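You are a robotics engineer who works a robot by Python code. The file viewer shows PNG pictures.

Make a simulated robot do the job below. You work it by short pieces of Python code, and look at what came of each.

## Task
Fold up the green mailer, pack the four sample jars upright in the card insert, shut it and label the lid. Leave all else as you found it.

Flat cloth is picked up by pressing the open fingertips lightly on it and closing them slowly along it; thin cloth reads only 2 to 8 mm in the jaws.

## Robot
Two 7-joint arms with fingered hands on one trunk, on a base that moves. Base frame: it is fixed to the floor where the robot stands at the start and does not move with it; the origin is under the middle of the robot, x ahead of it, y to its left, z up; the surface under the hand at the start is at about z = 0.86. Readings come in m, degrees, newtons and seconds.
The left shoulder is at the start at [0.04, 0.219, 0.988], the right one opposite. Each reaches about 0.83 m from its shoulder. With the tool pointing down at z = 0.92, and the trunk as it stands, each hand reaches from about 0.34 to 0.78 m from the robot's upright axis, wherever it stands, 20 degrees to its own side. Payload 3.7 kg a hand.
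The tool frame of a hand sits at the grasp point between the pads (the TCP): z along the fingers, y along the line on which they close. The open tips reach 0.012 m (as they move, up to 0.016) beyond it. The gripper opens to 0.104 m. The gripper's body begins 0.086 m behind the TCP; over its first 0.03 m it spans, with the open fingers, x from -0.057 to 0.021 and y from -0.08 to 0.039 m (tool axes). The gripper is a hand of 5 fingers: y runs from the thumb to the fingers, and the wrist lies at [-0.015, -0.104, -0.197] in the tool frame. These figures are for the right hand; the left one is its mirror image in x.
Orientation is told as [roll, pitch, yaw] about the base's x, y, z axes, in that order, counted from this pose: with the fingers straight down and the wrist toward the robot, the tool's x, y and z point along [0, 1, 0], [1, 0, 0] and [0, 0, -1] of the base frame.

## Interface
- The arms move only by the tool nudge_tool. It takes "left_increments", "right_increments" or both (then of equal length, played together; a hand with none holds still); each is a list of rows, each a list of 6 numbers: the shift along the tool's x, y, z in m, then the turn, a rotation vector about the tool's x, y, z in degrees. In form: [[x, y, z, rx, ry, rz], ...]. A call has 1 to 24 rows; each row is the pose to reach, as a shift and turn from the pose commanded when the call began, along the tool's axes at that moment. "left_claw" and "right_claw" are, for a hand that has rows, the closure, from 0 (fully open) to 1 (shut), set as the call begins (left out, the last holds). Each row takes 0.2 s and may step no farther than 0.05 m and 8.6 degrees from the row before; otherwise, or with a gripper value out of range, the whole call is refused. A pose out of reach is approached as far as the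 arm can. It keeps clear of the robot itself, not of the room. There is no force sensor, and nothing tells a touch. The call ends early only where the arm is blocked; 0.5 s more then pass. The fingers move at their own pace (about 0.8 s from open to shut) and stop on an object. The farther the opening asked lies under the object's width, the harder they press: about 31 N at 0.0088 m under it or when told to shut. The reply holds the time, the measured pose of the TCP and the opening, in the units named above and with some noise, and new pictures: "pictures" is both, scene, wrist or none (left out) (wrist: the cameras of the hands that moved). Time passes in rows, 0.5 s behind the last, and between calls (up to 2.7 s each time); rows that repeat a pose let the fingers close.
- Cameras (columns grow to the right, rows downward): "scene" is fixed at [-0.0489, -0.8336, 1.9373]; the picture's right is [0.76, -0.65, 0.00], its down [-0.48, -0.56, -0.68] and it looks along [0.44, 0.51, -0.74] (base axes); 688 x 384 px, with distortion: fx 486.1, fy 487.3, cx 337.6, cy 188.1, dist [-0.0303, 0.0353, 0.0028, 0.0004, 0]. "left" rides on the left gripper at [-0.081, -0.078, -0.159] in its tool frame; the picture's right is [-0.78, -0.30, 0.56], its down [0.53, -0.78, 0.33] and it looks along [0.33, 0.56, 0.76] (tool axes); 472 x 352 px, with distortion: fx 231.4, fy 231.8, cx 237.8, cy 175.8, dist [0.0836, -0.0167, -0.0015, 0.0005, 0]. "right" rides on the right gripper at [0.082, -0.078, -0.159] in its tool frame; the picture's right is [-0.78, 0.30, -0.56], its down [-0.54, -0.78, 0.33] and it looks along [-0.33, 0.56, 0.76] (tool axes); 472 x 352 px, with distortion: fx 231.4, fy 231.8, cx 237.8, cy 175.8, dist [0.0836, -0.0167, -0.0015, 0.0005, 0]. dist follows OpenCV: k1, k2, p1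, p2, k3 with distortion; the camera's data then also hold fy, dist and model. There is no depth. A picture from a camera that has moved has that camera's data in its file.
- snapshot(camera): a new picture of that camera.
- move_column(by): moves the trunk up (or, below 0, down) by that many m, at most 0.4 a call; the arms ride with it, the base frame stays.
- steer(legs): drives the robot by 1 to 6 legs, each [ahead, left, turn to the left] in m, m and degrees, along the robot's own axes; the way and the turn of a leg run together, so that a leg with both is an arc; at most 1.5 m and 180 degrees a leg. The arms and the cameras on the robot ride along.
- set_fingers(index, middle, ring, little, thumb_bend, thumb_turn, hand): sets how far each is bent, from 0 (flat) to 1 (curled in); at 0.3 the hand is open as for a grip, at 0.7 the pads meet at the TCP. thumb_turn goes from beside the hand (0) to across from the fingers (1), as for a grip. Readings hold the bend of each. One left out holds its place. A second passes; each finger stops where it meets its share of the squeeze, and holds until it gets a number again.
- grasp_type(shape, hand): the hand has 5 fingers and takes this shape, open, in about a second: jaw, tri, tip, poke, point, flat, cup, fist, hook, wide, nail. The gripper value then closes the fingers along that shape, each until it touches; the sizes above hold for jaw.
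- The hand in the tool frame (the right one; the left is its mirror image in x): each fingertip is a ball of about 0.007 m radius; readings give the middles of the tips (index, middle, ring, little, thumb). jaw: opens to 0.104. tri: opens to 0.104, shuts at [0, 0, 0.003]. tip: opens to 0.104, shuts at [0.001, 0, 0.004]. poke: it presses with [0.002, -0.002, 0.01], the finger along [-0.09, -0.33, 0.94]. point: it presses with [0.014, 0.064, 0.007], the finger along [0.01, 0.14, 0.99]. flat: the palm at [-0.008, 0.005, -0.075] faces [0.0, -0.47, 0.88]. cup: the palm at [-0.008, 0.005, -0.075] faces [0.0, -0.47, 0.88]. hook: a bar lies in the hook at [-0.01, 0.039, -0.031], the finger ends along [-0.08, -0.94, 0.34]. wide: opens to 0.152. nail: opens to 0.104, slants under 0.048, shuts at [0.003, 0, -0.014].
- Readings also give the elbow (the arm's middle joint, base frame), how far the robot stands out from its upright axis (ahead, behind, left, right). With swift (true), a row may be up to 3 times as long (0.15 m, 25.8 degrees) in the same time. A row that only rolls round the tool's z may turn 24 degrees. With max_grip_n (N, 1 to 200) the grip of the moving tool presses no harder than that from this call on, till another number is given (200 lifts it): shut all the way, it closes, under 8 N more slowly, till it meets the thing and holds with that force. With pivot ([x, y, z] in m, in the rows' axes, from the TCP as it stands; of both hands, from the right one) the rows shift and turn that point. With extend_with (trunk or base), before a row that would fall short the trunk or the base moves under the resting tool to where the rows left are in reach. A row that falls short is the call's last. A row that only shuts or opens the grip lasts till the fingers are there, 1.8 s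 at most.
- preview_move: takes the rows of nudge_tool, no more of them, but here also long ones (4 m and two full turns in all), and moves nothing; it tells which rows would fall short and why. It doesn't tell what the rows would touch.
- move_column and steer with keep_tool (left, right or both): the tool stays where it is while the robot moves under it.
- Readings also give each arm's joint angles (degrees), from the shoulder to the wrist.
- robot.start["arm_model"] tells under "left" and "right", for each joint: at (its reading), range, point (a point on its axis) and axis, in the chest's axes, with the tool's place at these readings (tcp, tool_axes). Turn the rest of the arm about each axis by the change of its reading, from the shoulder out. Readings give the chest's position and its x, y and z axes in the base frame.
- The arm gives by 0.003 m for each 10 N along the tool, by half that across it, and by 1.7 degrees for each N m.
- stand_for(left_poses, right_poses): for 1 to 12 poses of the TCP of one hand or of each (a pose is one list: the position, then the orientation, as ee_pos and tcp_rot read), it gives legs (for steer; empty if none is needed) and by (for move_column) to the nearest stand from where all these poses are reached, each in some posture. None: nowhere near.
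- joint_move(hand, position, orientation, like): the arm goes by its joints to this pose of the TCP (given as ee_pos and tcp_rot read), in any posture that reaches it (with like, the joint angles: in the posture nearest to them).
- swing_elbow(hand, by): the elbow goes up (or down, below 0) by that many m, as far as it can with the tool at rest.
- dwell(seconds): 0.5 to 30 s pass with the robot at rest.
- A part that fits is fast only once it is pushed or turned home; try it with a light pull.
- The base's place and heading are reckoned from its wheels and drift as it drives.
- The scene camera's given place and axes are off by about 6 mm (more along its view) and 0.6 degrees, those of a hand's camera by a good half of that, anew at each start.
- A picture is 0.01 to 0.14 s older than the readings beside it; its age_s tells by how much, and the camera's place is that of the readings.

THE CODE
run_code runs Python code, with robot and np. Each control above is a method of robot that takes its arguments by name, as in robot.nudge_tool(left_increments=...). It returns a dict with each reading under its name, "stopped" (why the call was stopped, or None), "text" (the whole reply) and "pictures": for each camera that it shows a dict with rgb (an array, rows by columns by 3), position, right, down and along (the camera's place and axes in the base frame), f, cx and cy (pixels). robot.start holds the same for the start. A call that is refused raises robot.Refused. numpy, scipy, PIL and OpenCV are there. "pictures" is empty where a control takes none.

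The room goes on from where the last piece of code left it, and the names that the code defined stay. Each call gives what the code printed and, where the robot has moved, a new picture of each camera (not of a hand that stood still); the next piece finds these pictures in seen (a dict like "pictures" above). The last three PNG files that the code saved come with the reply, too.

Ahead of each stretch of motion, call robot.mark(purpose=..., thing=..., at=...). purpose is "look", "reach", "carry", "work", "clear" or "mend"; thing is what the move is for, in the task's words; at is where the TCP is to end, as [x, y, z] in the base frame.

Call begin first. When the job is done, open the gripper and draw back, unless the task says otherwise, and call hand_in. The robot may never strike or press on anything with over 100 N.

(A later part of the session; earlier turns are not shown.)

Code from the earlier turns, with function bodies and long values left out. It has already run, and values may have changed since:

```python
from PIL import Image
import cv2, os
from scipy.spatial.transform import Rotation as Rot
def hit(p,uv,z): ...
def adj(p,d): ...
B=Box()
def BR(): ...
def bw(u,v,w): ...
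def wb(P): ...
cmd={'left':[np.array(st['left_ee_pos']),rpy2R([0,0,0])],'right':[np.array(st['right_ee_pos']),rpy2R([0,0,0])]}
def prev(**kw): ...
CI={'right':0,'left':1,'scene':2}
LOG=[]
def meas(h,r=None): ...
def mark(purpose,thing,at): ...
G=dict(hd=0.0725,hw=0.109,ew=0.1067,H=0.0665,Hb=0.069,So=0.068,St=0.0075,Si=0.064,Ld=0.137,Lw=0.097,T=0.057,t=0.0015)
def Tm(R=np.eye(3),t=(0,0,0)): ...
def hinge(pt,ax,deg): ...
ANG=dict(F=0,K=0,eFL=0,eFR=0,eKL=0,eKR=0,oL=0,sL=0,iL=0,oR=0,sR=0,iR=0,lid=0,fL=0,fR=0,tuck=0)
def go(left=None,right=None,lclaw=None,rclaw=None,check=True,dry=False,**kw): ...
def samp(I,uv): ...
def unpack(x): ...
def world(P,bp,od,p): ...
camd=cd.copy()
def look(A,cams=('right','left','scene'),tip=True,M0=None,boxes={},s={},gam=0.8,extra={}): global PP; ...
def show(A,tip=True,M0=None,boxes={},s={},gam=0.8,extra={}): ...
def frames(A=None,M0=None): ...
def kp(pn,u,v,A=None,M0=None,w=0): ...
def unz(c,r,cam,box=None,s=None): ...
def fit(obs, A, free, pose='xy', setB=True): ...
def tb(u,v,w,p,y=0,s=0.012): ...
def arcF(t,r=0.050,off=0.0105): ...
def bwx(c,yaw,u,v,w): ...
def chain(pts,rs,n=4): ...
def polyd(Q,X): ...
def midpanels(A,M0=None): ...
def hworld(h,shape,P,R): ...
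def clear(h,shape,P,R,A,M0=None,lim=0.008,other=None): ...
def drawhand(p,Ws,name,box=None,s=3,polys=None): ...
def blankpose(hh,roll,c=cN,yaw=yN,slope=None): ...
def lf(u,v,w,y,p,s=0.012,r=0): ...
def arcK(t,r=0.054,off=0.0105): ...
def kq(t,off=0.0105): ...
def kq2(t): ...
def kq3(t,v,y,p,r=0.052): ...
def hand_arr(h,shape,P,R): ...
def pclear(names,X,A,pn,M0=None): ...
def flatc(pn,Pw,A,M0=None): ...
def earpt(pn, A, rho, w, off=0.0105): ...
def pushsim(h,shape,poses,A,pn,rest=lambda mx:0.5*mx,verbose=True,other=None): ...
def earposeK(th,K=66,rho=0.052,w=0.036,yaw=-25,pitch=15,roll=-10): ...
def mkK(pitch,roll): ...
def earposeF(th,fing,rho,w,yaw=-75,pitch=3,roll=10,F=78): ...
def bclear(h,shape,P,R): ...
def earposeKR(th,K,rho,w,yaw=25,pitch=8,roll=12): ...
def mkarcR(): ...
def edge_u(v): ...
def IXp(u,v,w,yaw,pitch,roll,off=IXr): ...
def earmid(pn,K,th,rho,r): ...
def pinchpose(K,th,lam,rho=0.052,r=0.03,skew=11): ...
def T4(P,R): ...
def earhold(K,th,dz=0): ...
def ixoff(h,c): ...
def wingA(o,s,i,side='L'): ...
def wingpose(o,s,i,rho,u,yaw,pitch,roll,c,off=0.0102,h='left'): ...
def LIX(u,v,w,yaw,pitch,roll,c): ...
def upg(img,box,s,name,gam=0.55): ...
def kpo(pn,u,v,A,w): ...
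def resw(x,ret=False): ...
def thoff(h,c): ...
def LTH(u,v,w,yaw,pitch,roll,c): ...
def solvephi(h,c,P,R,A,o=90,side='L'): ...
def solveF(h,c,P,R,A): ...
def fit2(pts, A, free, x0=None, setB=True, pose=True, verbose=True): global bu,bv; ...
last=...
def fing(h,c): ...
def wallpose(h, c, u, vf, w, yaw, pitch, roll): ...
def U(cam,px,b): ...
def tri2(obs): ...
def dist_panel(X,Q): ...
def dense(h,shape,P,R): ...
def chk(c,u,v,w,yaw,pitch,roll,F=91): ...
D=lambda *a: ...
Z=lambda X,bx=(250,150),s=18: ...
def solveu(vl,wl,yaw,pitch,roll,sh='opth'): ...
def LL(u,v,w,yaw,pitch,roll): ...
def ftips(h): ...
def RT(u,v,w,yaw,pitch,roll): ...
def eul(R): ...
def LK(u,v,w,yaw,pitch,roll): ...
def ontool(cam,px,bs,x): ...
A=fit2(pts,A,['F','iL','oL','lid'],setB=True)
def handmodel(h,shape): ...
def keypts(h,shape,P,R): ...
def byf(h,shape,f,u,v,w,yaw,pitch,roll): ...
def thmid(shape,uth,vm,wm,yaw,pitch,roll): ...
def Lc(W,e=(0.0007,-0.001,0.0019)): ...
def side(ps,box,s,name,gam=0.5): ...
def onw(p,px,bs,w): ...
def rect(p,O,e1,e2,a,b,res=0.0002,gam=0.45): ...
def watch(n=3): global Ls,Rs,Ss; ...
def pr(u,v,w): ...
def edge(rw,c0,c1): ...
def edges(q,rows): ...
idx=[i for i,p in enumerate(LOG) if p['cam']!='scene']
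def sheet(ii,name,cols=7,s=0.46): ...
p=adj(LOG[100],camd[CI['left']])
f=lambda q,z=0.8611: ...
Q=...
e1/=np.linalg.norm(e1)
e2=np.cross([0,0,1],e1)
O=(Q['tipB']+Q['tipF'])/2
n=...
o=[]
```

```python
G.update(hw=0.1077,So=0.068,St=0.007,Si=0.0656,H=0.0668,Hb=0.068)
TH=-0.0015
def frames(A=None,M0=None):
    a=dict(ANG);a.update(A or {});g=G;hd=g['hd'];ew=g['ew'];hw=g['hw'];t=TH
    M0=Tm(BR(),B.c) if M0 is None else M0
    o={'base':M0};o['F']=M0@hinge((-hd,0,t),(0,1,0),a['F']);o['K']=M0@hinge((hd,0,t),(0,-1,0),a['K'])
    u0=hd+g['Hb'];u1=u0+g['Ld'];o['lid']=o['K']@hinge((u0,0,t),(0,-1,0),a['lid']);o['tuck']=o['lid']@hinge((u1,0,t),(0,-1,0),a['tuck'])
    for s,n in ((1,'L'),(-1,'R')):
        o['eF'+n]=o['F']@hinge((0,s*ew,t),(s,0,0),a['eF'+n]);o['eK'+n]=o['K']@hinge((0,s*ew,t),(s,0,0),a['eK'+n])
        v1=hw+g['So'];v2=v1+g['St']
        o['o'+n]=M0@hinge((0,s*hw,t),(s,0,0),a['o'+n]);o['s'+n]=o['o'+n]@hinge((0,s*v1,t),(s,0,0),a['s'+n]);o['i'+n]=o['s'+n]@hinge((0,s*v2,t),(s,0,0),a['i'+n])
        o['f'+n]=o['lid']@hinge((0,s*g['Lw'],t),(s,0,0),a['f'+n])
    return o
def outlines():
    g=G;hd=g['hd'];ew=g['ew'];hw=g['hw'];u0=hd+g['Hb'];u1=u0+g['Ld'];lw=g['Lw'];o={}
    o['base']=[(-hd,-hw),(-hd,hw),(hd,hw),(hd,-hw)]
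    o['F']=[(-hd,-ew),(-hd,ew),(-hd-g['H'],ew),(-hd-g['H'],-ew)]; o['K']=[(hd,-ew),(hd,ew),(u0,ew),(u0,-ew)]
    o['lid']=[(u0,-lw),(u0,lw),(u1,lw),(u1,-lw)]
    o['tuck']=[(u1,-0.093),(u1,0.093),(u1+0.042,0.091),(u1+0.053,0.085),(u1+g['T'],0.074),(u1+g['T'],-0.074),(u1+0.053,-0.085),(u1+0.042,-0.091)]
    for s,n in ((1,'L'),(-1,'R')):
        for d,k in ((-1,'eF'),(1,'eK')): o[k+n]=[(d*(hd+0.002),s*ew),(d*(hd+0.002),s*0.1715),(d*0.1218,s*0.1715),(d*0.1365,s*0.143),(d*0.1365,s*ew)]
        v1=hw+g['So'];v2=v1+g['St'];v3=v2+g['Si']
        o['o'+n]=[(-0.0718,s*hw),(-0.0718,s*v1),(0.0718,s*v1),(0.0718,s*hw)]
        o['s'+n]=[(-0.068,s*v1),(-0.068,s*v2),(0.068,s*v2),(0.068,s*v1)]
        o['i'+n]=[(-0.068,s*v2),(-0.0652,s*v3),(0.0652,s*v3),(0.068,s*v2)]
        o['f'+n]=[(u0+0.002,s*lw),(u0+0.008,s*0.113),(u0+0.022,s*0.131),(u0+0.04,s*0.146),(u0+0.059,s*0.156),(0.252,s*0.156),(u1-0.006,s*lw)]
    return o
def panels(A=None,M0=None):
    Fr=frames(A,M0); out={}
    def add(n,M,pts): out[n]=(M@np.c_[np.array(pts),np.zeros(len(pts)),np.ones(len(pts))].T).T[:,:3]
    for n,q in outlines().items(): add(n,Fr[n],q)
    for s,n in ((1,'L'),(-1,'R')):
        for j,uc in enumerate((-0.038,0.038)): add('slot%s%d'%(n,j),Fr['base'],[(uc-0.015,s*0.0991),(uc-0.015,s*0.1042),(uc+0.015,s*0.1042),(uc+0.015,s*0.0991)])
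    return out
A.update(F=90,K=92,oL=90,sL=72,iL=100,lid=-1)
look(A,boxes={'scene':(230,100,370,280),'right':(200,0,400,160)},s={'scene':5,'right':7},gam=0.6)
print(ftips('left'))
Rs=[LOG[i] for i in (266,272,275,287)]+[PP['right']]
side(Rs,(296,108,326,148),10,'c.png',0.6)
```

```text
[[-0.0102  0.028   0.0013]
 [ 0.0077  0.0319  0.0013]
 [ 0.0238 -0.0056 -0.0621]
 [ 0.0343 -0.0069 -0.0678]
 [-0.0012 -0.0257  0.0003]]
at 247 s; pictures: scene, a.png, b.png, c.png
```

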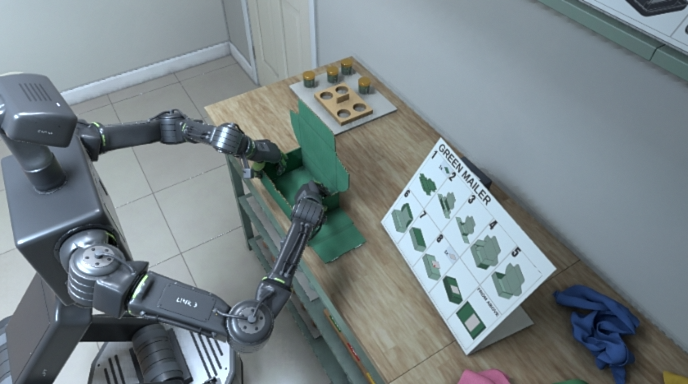

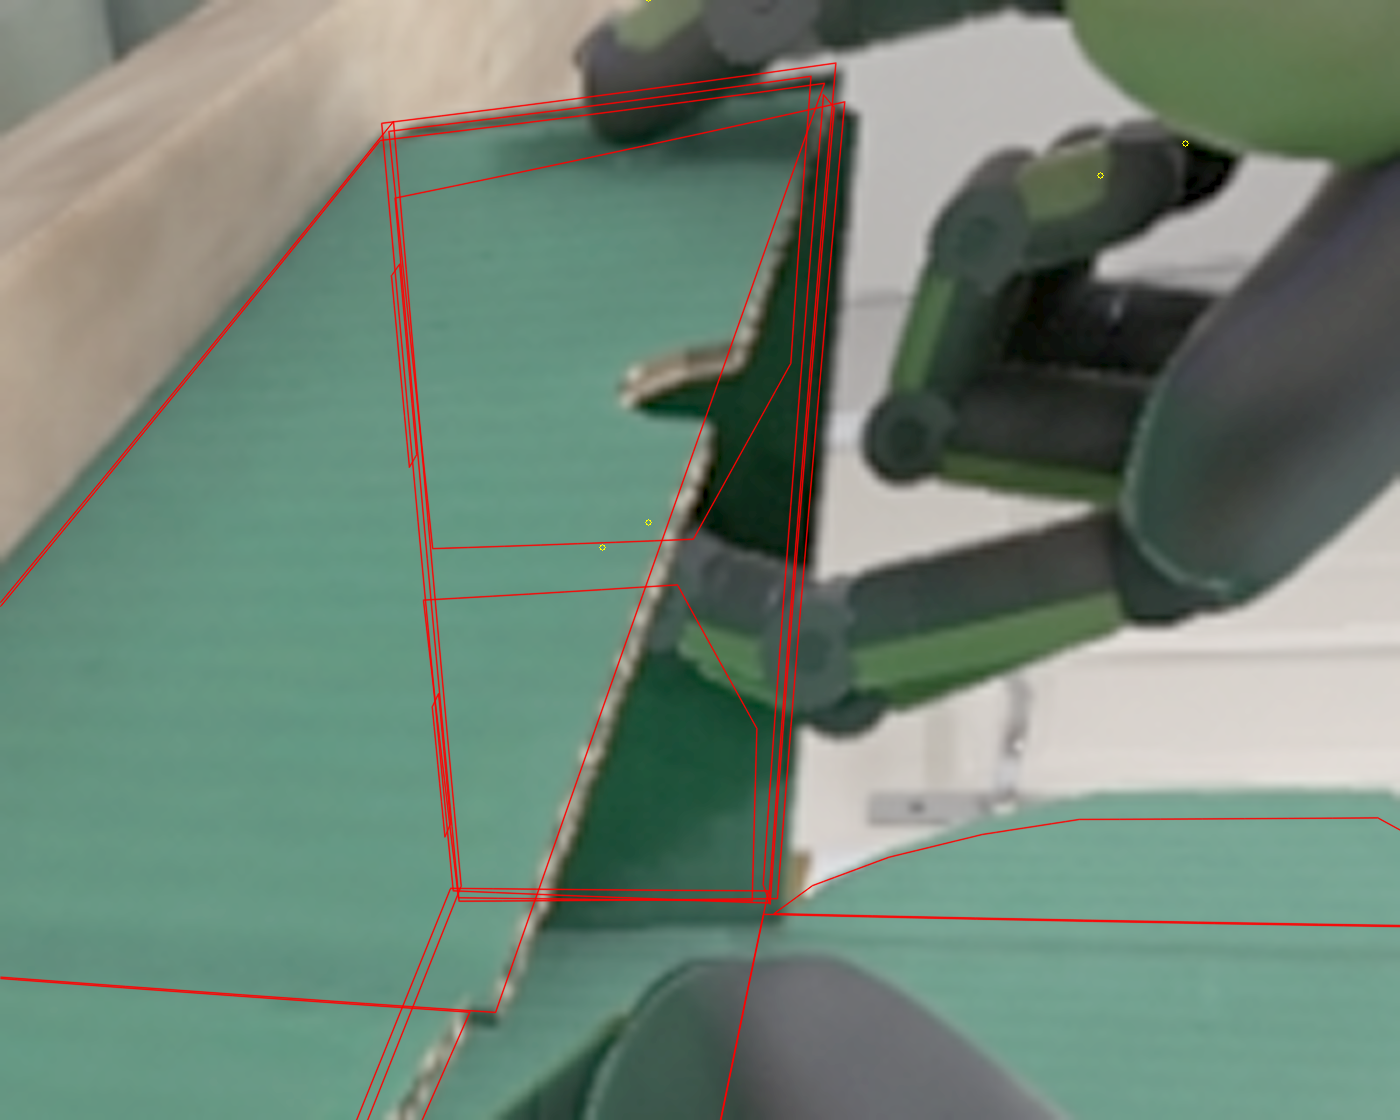

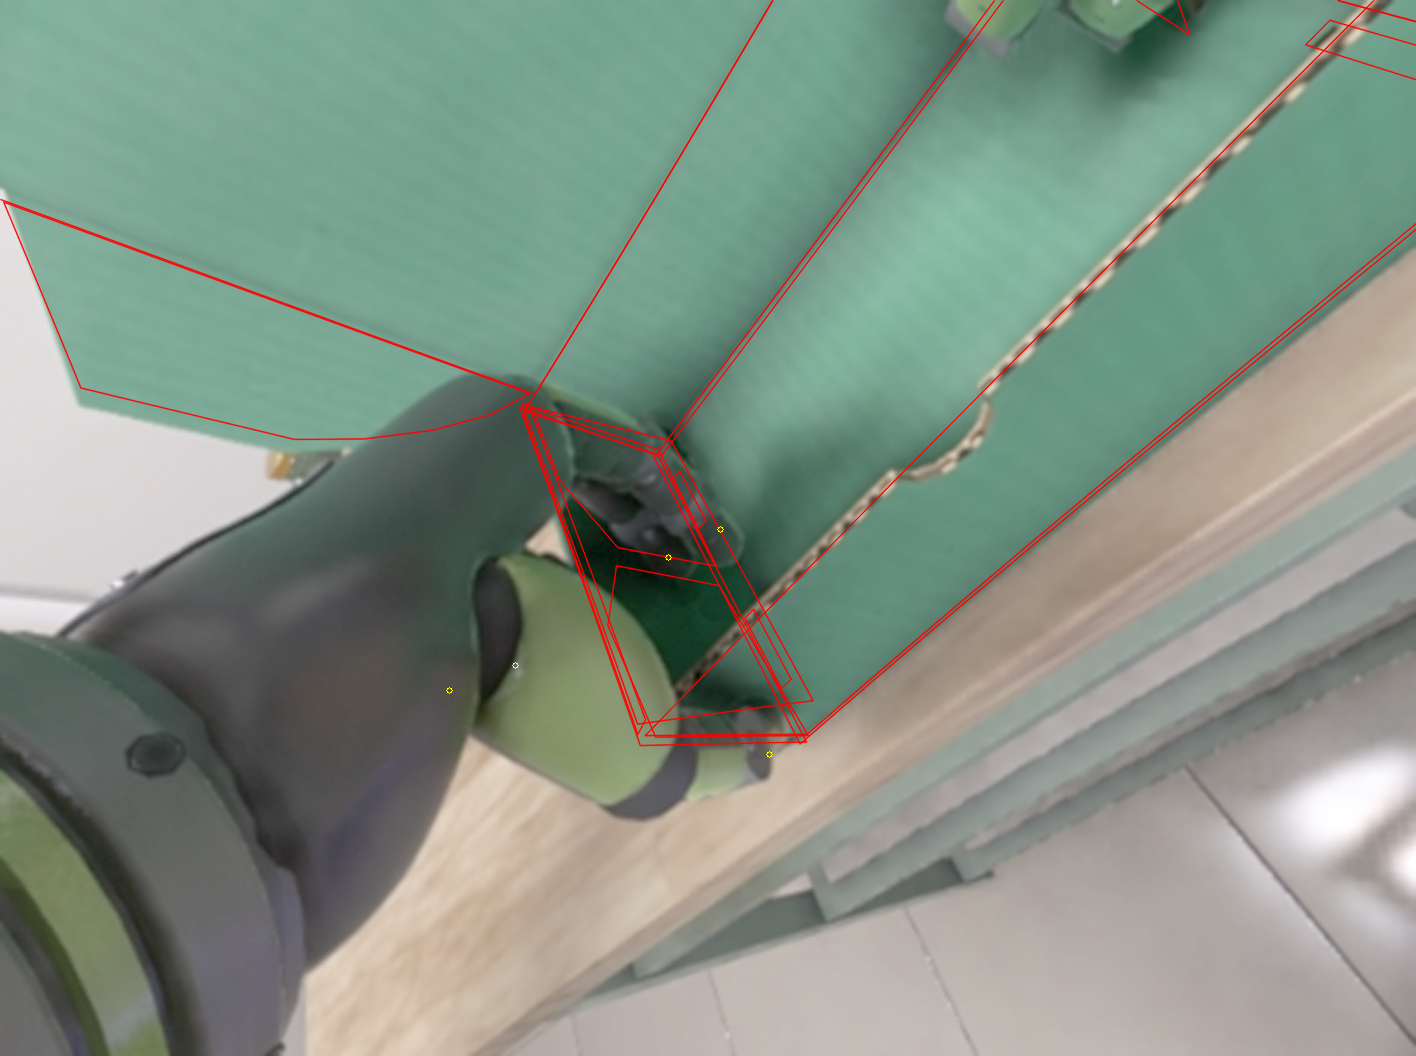

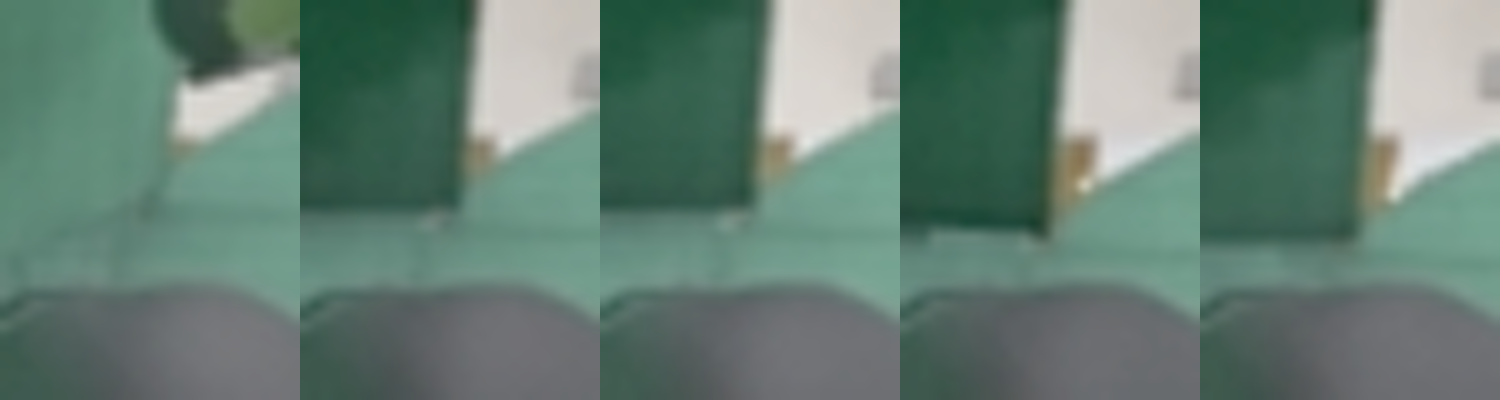

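```python
pv=bw(0.004,-0.097,0); dy=-0.6
B.c=pv+Rot.from_euler('z',dy,degrees=True).as_matrix()@(B.c-pv); B.yaw+=dy; bu,bv=BR()[:,0],BR()[:,1]
T4=('tri',0.48); uth=-0.0842
Wa=[thmid(T4,uth,0.0945,0.042,-7,0,17)+(1,),thmid(T4,uth,0.0978,0.040,-7,0,19.5)+(2,),thmid(T4,uth,0.0988,0.033,-7,0,19.5)+(2,),thmid(T4,uth,0.1010,0.022,-7,0,20)+(3,)]
Rw_=hworld('right',1.0,*meas('right'))
for w in Wa: print(keypts('left',T4,w[0],w[1]),[c_ for c_ in clear('left',T4,w[0],w[1],A,other=Rw_,lim=0.02) if 'other' in c_[2] or c_[1][:3] in('cam','wri','pal')])
go(left=Wa,dry=True)
PRm,RRm=meas('right'); print(wb(PRm),wb(cmd['right'][0]))
```

```text
{'th': [-0.0842, 0.0942, 0.0404], 'ix': [-0.0175, 0.0784, 0.037], 'mid': [-0.0155, 0.0945, 0.042], 'rpip': [-0.0173, 0.1008, 0.0846], 'rdip': [-0.0452, 0.1035, 0.0834]} []
{'th': [-0.0842, 0.0975, 0.038], 'ix': [-0.0175, 0.0819, 0.0343], 'mid': [-0.0155, 0.0978, 0.04], 'rpip': [-0.0175, 0.1022, 0.0828], 'rdip': [-0.0454, 0.105, 0.0816]} []
{'th': [-0.0842, 0.0985, 0.031], 'ix': [-0.0175, 0.0829, 0.0273], 'mid': [-0.0155, 0.0988, 0.033], 'rpip': [-0.0175, 0.1032, 0.0758], 'rdip': [-0.0454, 0.106, 0.0746]} []
{'th': [-0.0842, 0.1008, 0.0199], 'ix': [-0.0174, 0.0851, 0.0162], 'mid': [-0.0155, 0.101, 0.022], 'rpip': [-0.0176, 0.105, 0.0649], 'rdip': [-0.0454, 0.1079, 0.0636]} [(19, 'palm10', 'iL'), (19, 'palm10', 'sL')]
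8 rows every row is in reach
left fingertips at the last pose, as now bent (base frame): [[0.473, 0.047, 0.879], [0.481, 0.062, 0.885], [0.442, 0.065, 0.951], [0.443, 0.074, 0.96], [0.422, 0.068, 0.884]]
[ 0.01732099 -0.09754328  0.0295    ] [ 0.01792501 -0.09882174  0.02303416]
at 247 s; pictures: scene
```

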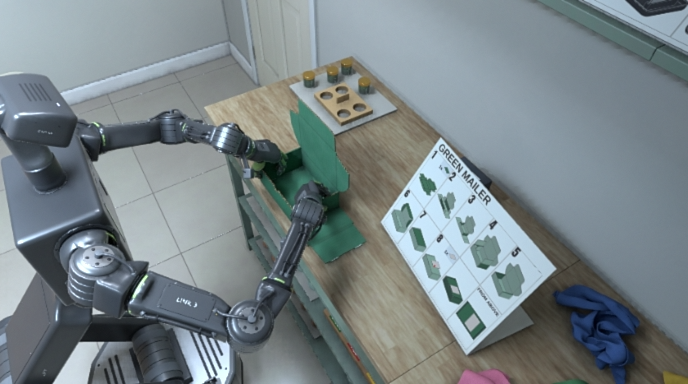

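```python
Wa=[thmid(T4,uth,0.0945,0.042,-7,-1,17)+(1,),thmid(T4,uth,0.0978,0.040,-7,-1,19.5)+(2,),thmid(T4,uth,0.0988,0.033,-7,-1,19.5)+(2,),thmid(T4,uth,0.1010,0.022,-7,-1,20)+(3,)]
PR0,RR0=cmd['right']; PR1=PR0+D(0.0006,0,0.0068)
mark('work','left inner wall of the mailer (out against the ears, then top down)',Wa[-1][0])
go(left=Wa,right=[(PR0,RR0,6),(PR1,RR0,2)],lclaw=0.48)
print(last['left_fingertips']); print(keypts('left',T4,*meas('left')))
A.update(sL=90,iL=90,K=90)
watch()
e=edges(PP['right'],range(2,32)); print(' '.join('%d:%.1f'%(k,v+0.12*(k-15)-300) for k,v in e.items()))
```

```text
left tcp [0.4505 0.057  0.8957] box [-0.0463  0.0905  0.0346] err mm [ 3.7 -5.  11.3] deg [ 0.1 -1.6 -0.2] gap 0.0538 bend [0.5, 0.49, 0.96, 0.96, 0.5, 1.0] q [  66   14  -67   99   24 -108   51]
right tcp [ 0.4903 -0.1393  0.8916] box [ 0.0181 -0.0992  0.0305] err mm [-0.4 -0.3  0.7] deg [-0.1  0.3 -0.1] gap 0.0 bend [0.71, 0.71, 0.72, 0.73, 0.68, 1.0] q [ 66  44 -68  90  90 -44 -78]
[[-0.0092, 0.0344, 0.0038], [0.0093, 0.034, 0.0046], [0.0254, -0.0083, -0.0554], [0.0372, -0.0078, -0.0617], [-0.0003, -0.035, 0.0028]]
{'th': [-0.0804, 0.0959, 0.0314], 'ix': [-0.0137, 0.08, 0.0284], 'mid': [-0.0118, 0.0959, 0.0343], 'rpip': [-0.0143, 0.0997, 0.0771], 'rdip': [-0.0421, 0.1027, 0.0755]}
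6:20.6 7:15.3 10:16.6 11:16.8 12:16.5 13:16.3 14:16.1 15:15.7 16:15.4 17:18.8 18:19.1 19:19.1 20:19.1 21:19.1 22:19.5 23:20.7 24:20.8 25:20.8 26:20.9 27:21.0 28:21.0 29:21.1 30:21.2 31:21.3
at 249 s; pictures: scene, left, c.png, a.png, b.png
```

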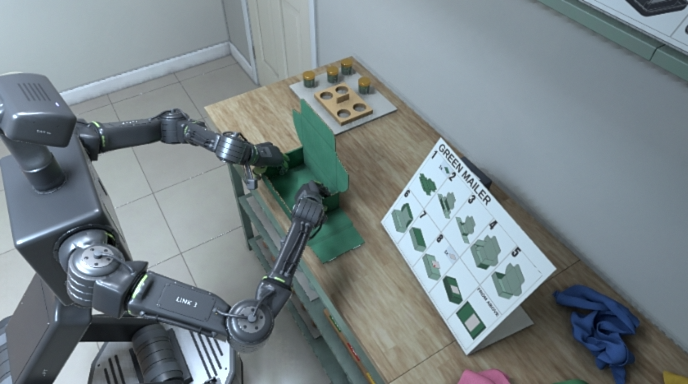

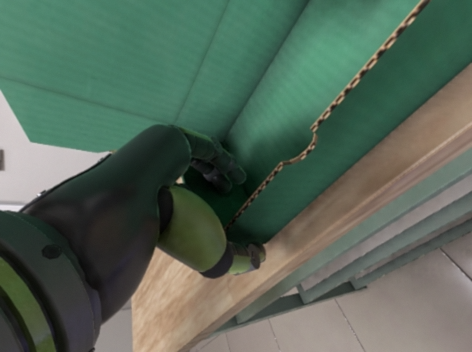

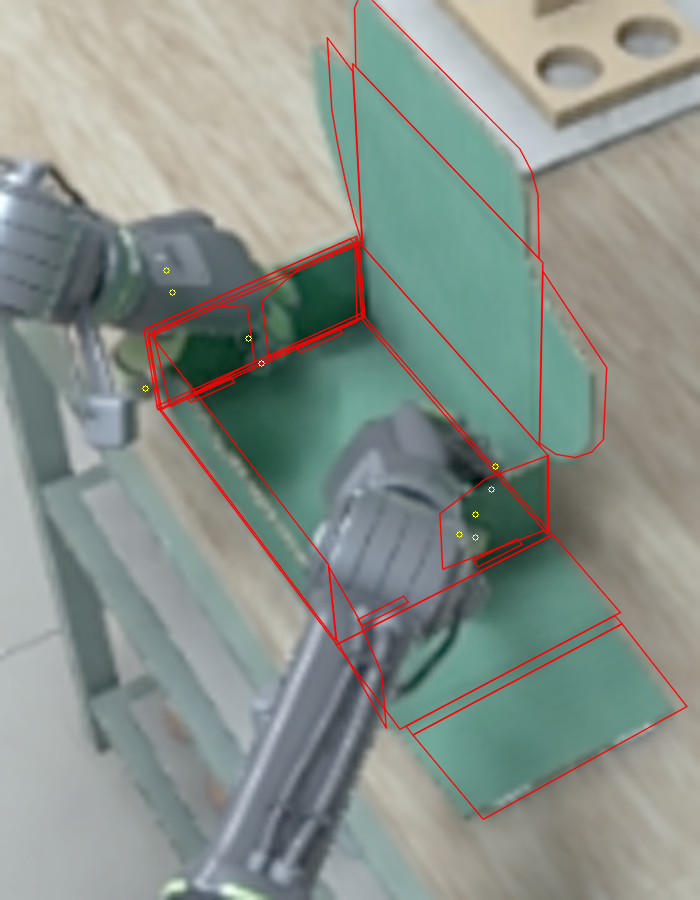

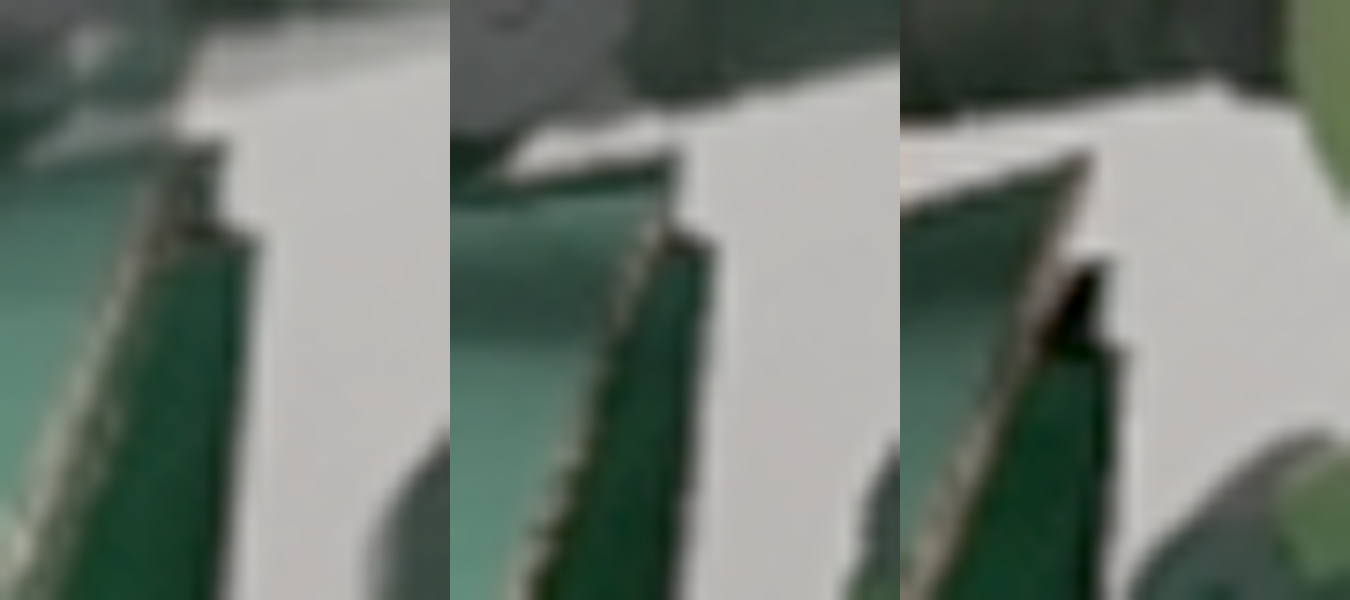

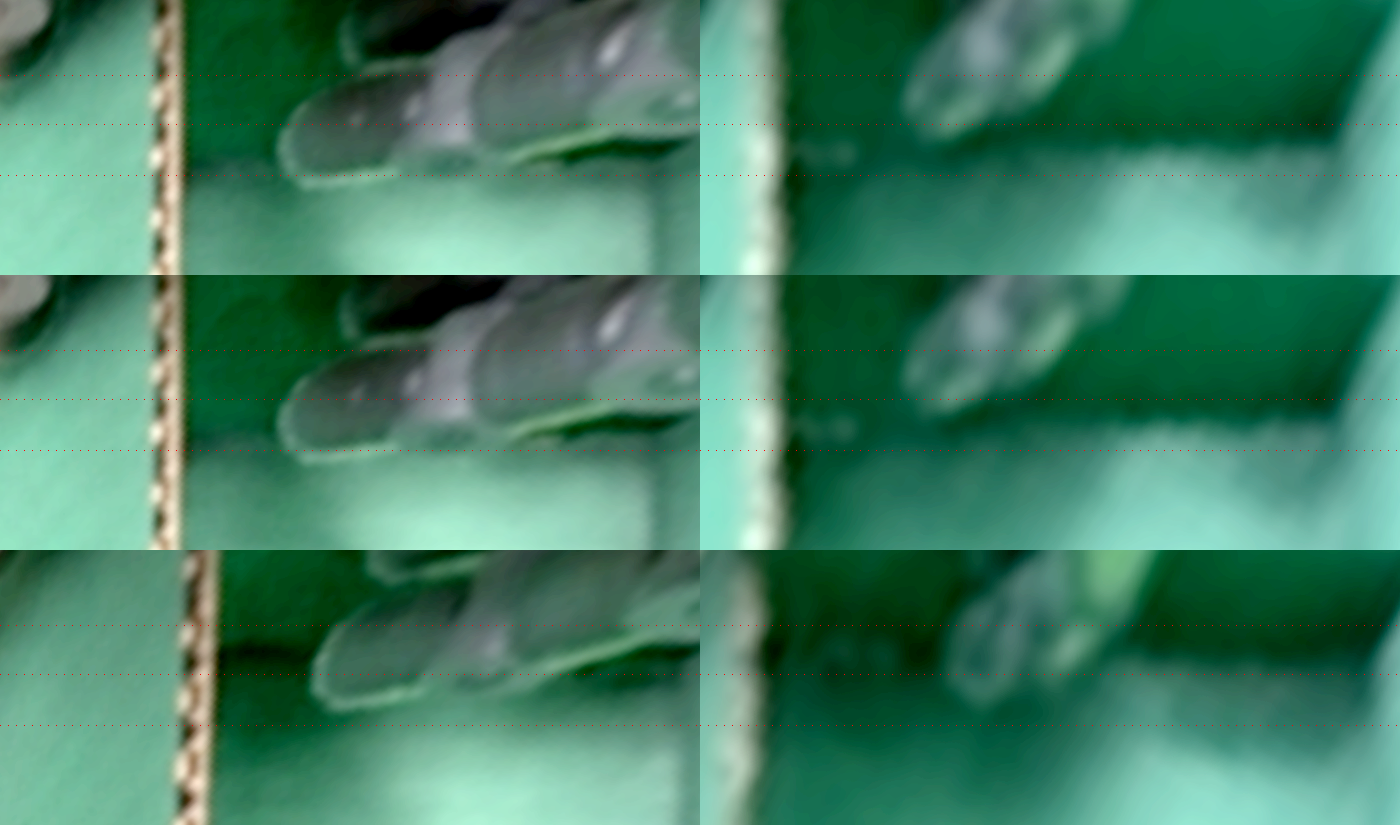

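```python
P,R=cmd['left']
Pp=P+D(0.002,0.0008,-0.0065)
mark('work','left inner wall of the mailer (press its top down)',Pp)
go(left=[(Pp,R,2)])
print(last['left_fingertips']); print(keypts('left',T4,*meas('left')))
watch()
e=edges(PP['right'],range(10,36)); print(' '.join('%d:%.1f'%(k,v+0.12*(k-15)-300) for k,v in e.items()))
eu,ev,ew=BR().T
o=[]
for p in [p for p in LOG if p['cam']=='left'][-4:]:
    im=rect(p,bw(0,0,0.0653),ev,eu,(-0.025,0.025),(-0.09,-0.065),res=0.0001,gam=0.8).copy()
    for v in (-0.0115,0,0.0115): x=int((v+0.025)/0.0001); im[::6,x]=(255,0,0)
    y=int((-0.065+0.0715)/0.0001); im[y,::6]=(255,0,0)
    im2=rect(p,bw(0,0,0),eu,ev,(-0.03,0.02),(0.09,0.115),res=0.0001).astype(float); im2=np.clip((im2-50)*2.4,0,255).astype(np.uint8).copy()
    for v in (0.10,0.105): y=int((0.115-v)/0.0001); im2[y,::6]=(255,0,0)
    o.append(np.hstack([im[:248,:498],im2[:248,:498]]))
Image.fromarray(np.vstack(o)).save('c.png')
```

```text
left tcp [0.4507 0.0572 0.8952] box [-0.0461  0.0907  0.0341] err mm [ 1.9 -5.6 17.3] deg [ 0.1 -2.5 -0. ] gap 0.0537 bend [0.5, 0.49, 0.95, 0.96, 0.5, 1.0] q [  66   15  -67   99   23 -107   51]
[[-0.0092, 0.0344, 0.0038], [0.0093, 0.034, 0.0046], [0.0259, -0.0066, -0.0558], [0.0372, -0.0078, -0.0617], [-0.0003, -0.035, 0.0028]]
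{'th': [-0.0802, 0.096, 0.0304], 'ix': [-0.0134, 0.0804, 0.0284], 'mid': [-0.0116, 0.0962, 0.0343], 'rpip': [-0.0148, 0.1001, 0.0771], 'rdip': [-0.0427, 0.1029, 0.0751]}
11:15.8 12:15.8 13:15.6 14:15.2 15:14.9 16:14.6 17:17.5 18:18.2 19:18.2 20:18.2 21:18.2 22:18.5 23:19.5 24:20.0 25:20.1 26:20.1 27:20.1 28:20.2 29:20.3 30:20.2 31:20.3 32:20.4 33:20.5 34:20.4 35:20.3
at 250 s; pictures: scene, a.png, b.png, c.png
```

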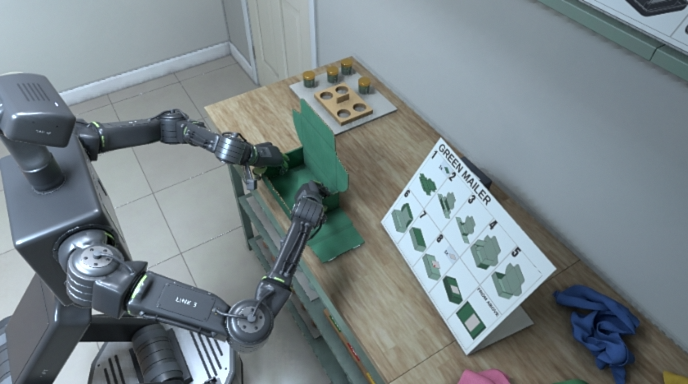

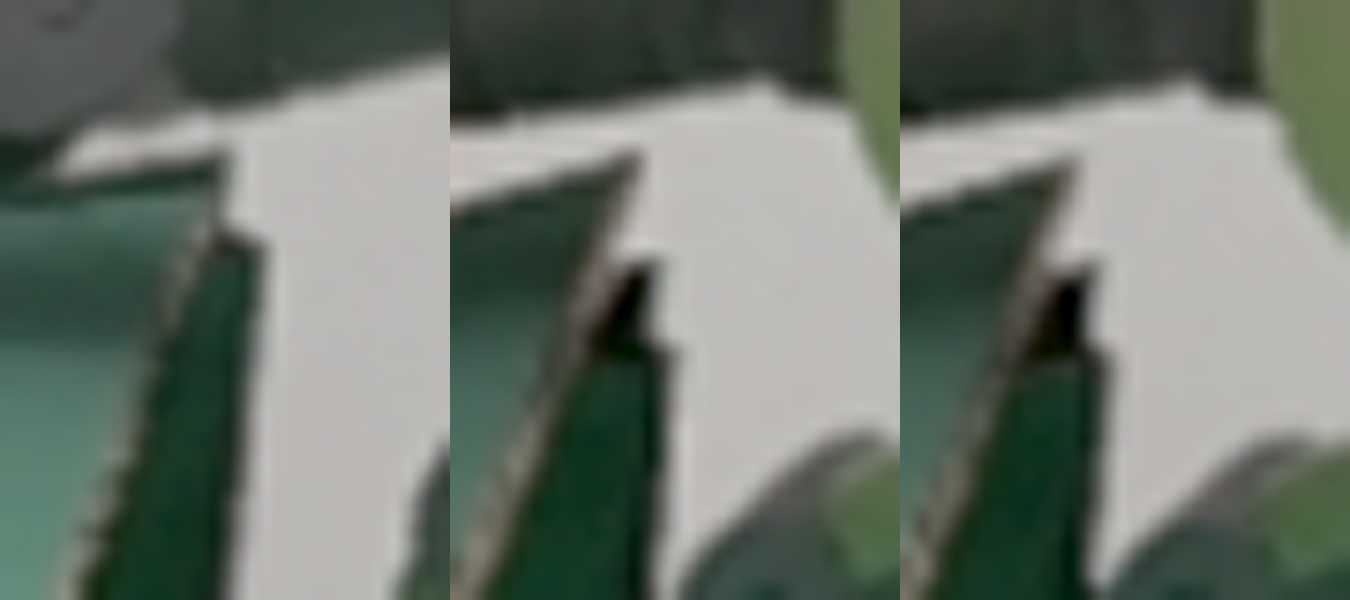

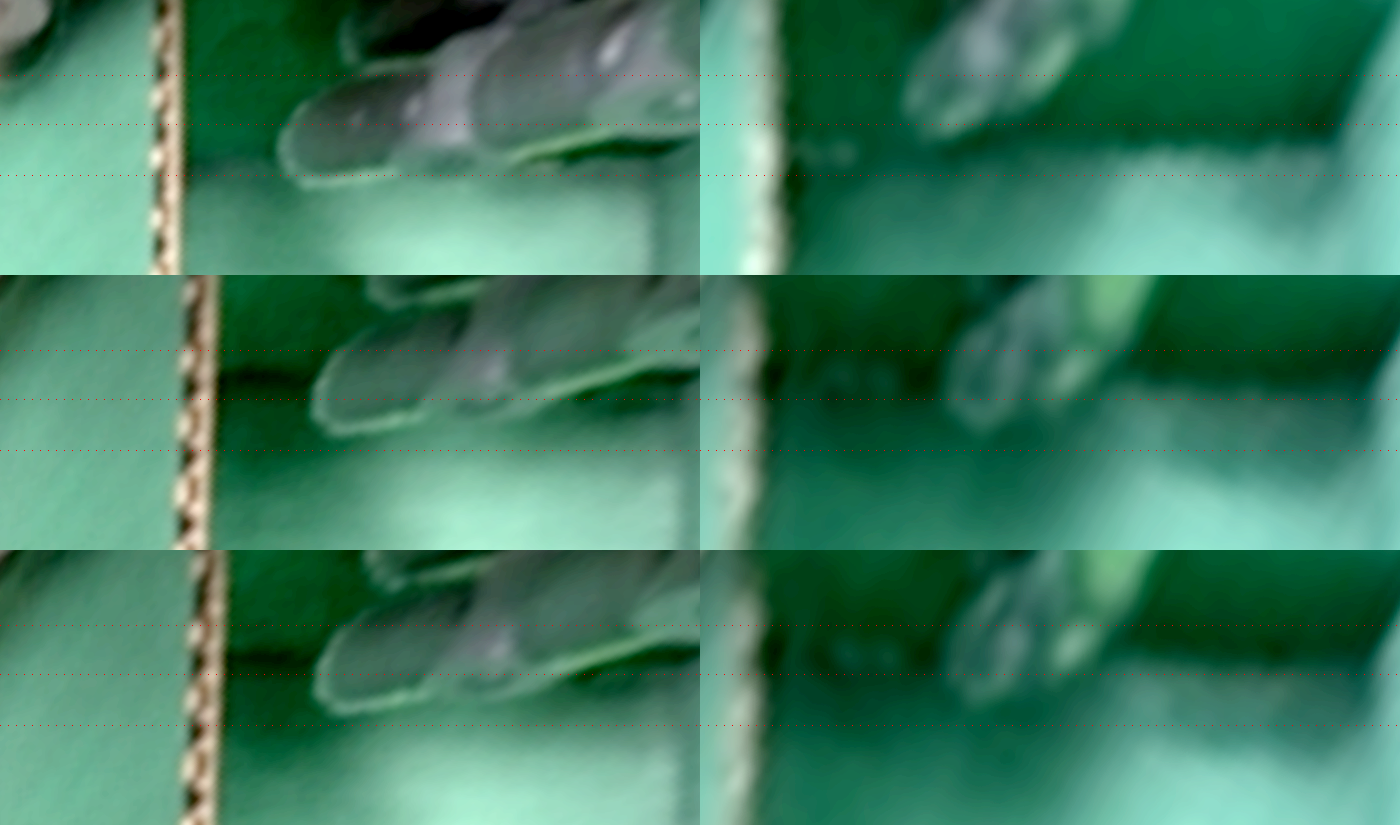

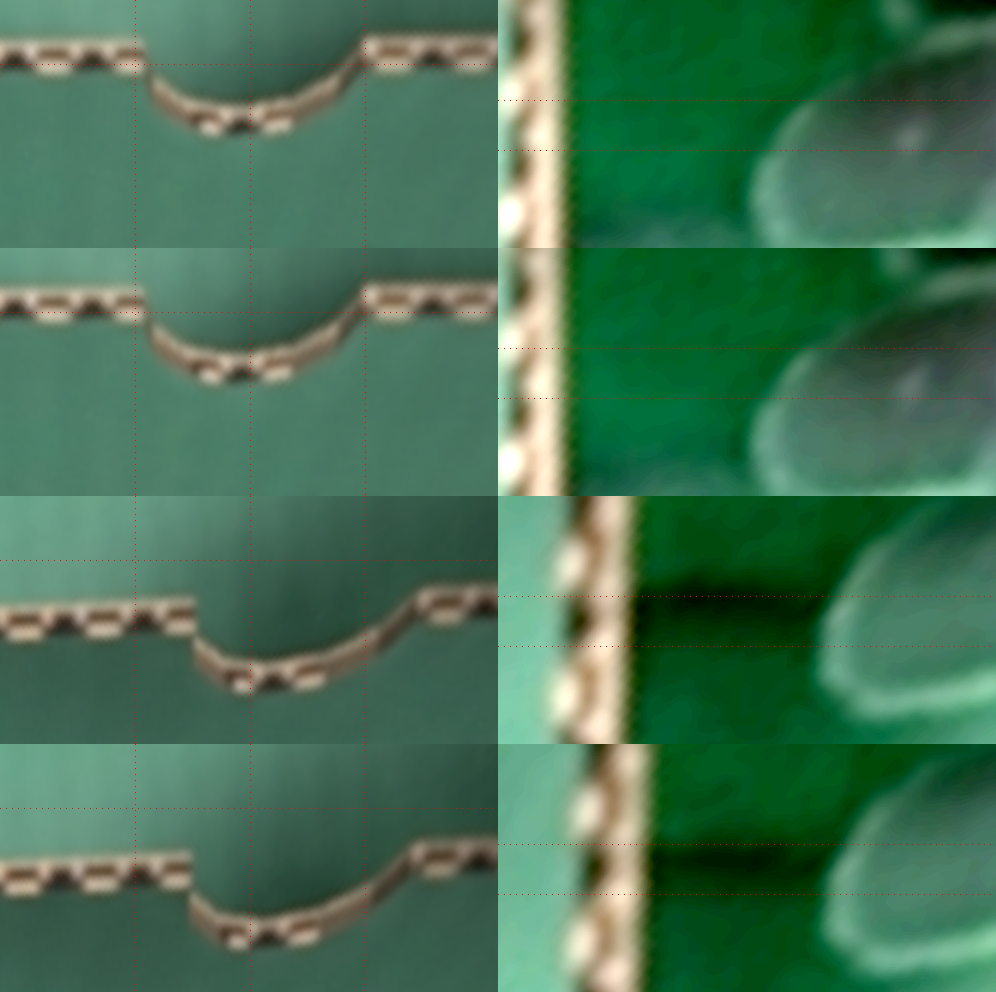

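```python
P,R=cmd['left']
kn=np.array([0.027,0.031,-0.026]); Kp=P+R@kn
R2=Rot.from_rotvec(BR()[:,0]*np.radians(2.8)).as_matrix()@R
P2=Kp+D(0,0.0008,0.004)-R2@kn
mark('work','left inner wall of the mailer (press it out against the ears)',P2)
go(left=[(P2,R2,2)])
print(last['left_fingertips']); print(keypts('left',T4,*meas('left')))
def watch2():
    watch()
    e=edges(PP['right'],range(10,36)); print(' '.join('%d:%.1f'%(k,v+0.12*(k-15)-300) for k,v in e.items()))
    eu,ev,ew=BR().T; o=[]
    for p in [p for p in LOG if p['cam']=='left'][-3:]:
        im=rect(p,bw(0,0,0.0653),ev,eu,(-0.025,0.025),(-0.09,-0.065),res=0.0001,gam=0.8).copy()
        for v in (-0.0115,0,0.0115): x=int((v+0.025)/0.0001); im[::6,x]=(255,0,0)
        y=int((-0.065+0.0715)/0.0001); im[y,::6]=(255,0,0)
        im2=rect(p,bw(0,0,0),eu,ev,(-0.03,0.02),(0.09,0.115),res=0.0001).astype(float); im2=np.clip((im2-50)*2.4,0,255).astype(np.uint8).copy()
        for v in (0.10,0.105): y=int((0.115-v)/0.0001); im2[y,::6]=(255,0,0)
        o.append(np.hstack([im[:248,:498],im2[:248,:498]]))
    Image.fromarray(np.vstack(o)).save('c.png')
watch2()
```

```text
left tcp [0.4507 0.0582 0.8922] box [-0.0462  0.0917  0.0311] err mm [ 1.7 -7.  10.8] deg [ 0.5 -1.8 -0.4] gap 0.0537 bend [0.5, 0.49, 0.94, 0.96, 0.5, 1.0] q [  66   14  -69   98   23 -108   50]
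[[-0.0092, 0.0344, 0.0038], [0.0093, 0.034, 0.0046], [0.0265, -0.0071, -0.0539], [0.0372, -0.0078, -0.0617], [-0.0003, -0.035, 0.0028]]
{'th': [-0.0803, 0.0973, 0.0281], 'ix': [-0.0136, 0.0816, 0.0244], 'mid': [-0.0117, 0.097, 0.0312], 'rpip': [-0.0144, 0.0985, 0.0742], 'rdip': [-0.0422, 0.1016, 0.0727]}
28:17.6 29:17.8 30:17.4 31:17.2 32:17.2 33:18.3 34:20.2
at 251 s; pictures: scene, left, a.png, b.png, c.png
```

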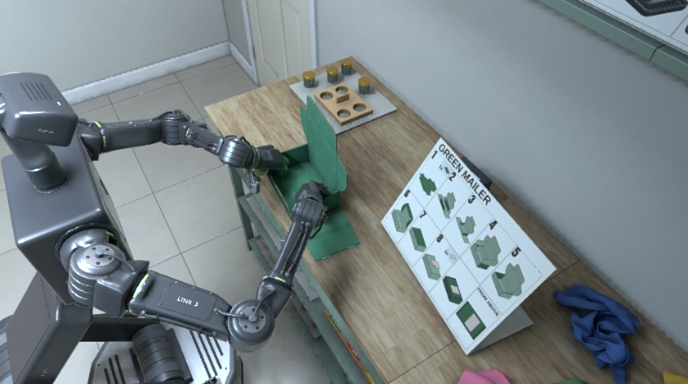

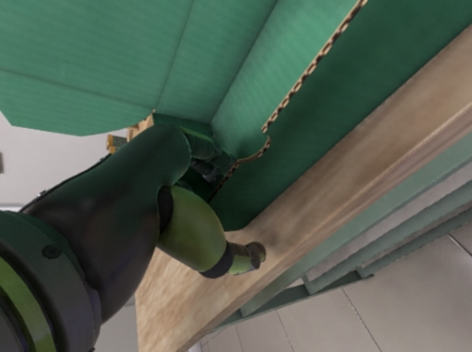

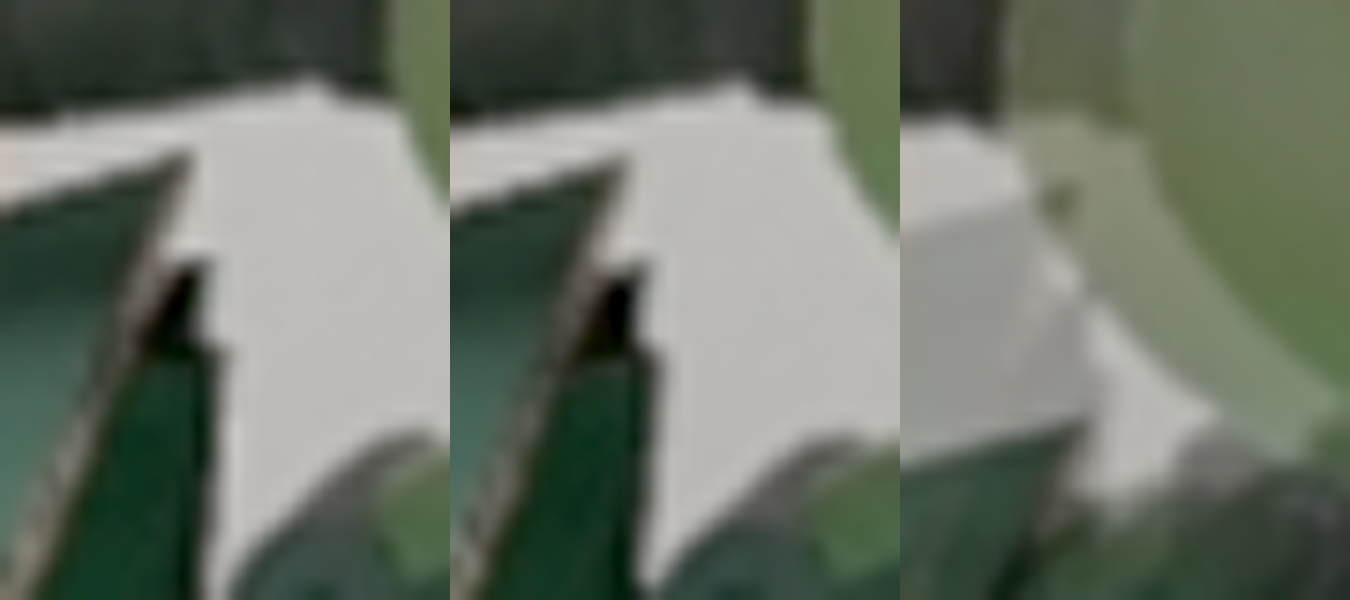

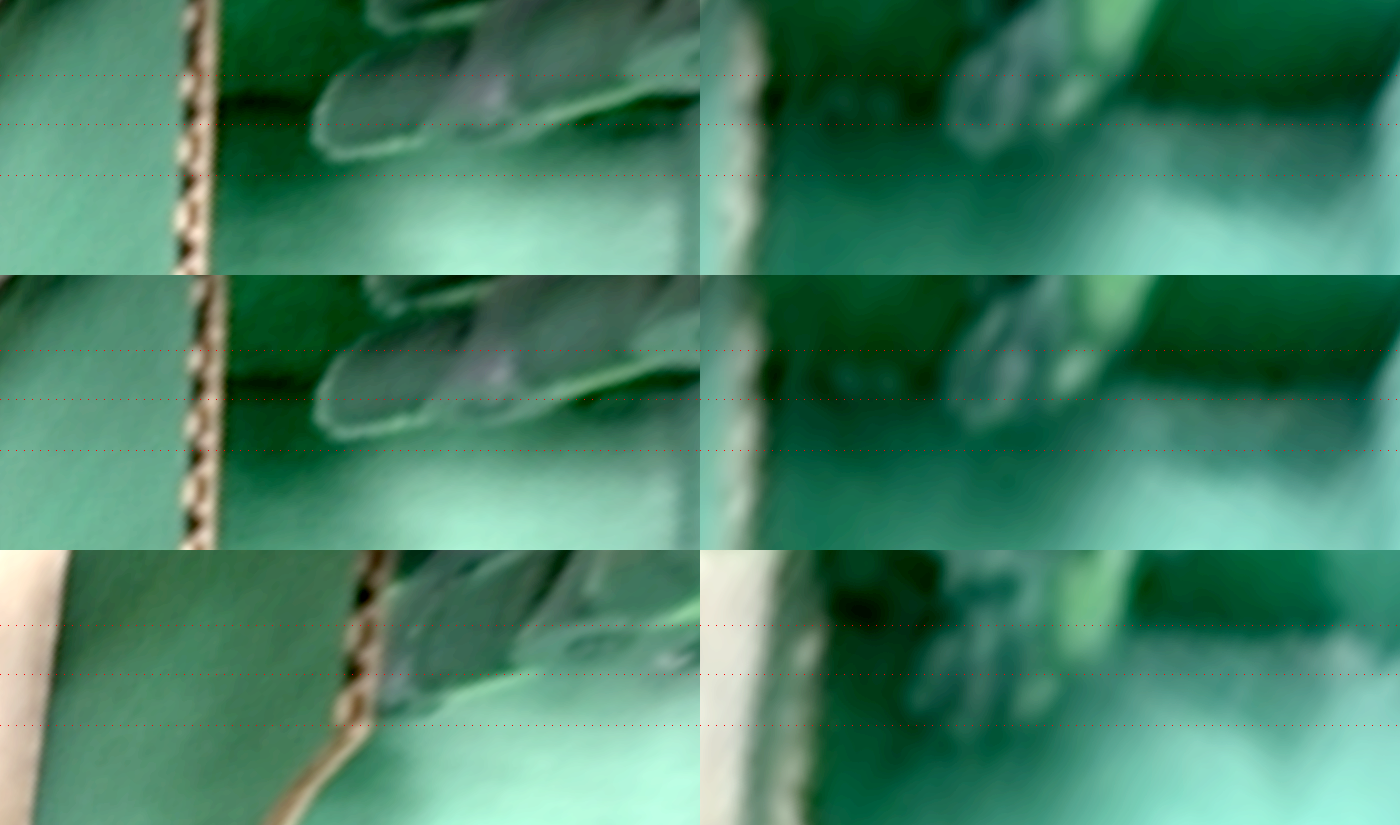

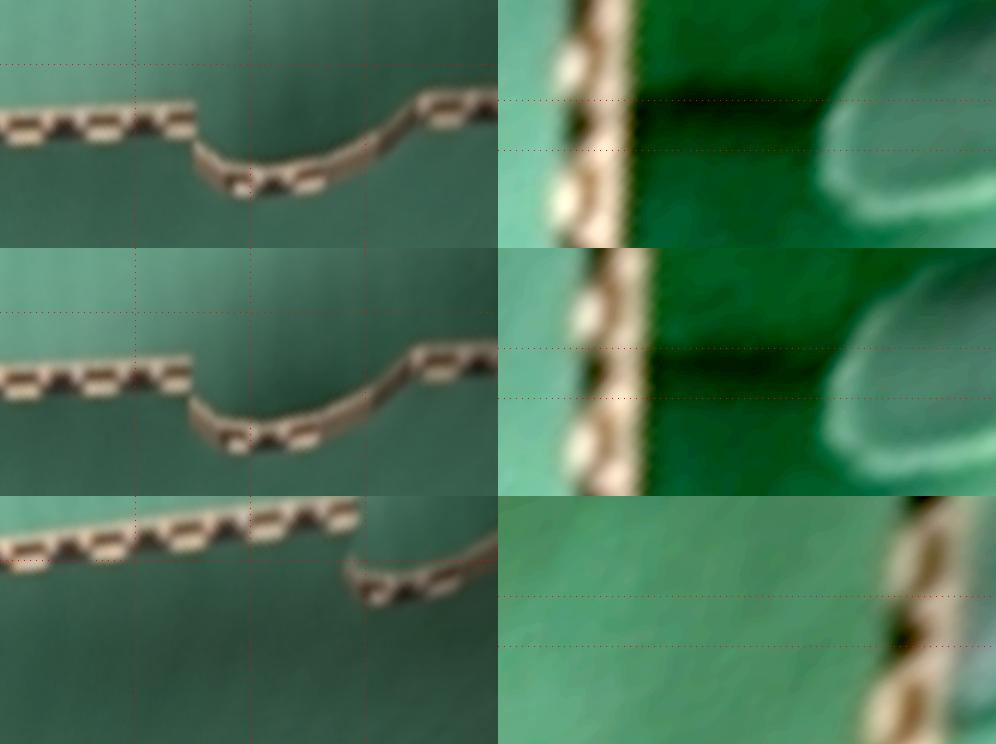

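```python
look(None,boxes={'scene':(230,90,370,280)},s={'scene':5},gam=0.6)
t=prev(left=[tuple(cmd['left'])]); print(t)
print(prev(right=[tuple(cmd['right'])]))
for c_ in ('left','right'): print(c_,wb(np.array(PP[c_]['position'])))
print(wb(meas('left')[0]+meas('left')[1]@np.array([-0.081,-0.078,-0.159])))
```

```text
every row is in reach
left fingertips at the last pose, as now bent (base frame): [[0.482, 0.049, 0.875], [0.487, 0.066, 0.882], [0.447, 0.067, 0.943], [0.447, 0.075, 0.955], [0.417, 0.073, 0.881]]
every row is in reach
right fingertips at the last pose, as now bent (base frame): [[0.488, -0.135, 0.884], [0.502, -0.138, 0.896], [0.511, -0.139, 0.909], [0.513, -0.14, 0.928], [0.492, -0.147, 0.889]]
left [-0.14603736 -0.02917206  0.13885635]
right [-0.14008736 -0.19254786  0.09225291]
[-0.14188174 -0.03482368  0.14406657]
at 251 s; pictures: scene, a.png, b.png, c.png
```

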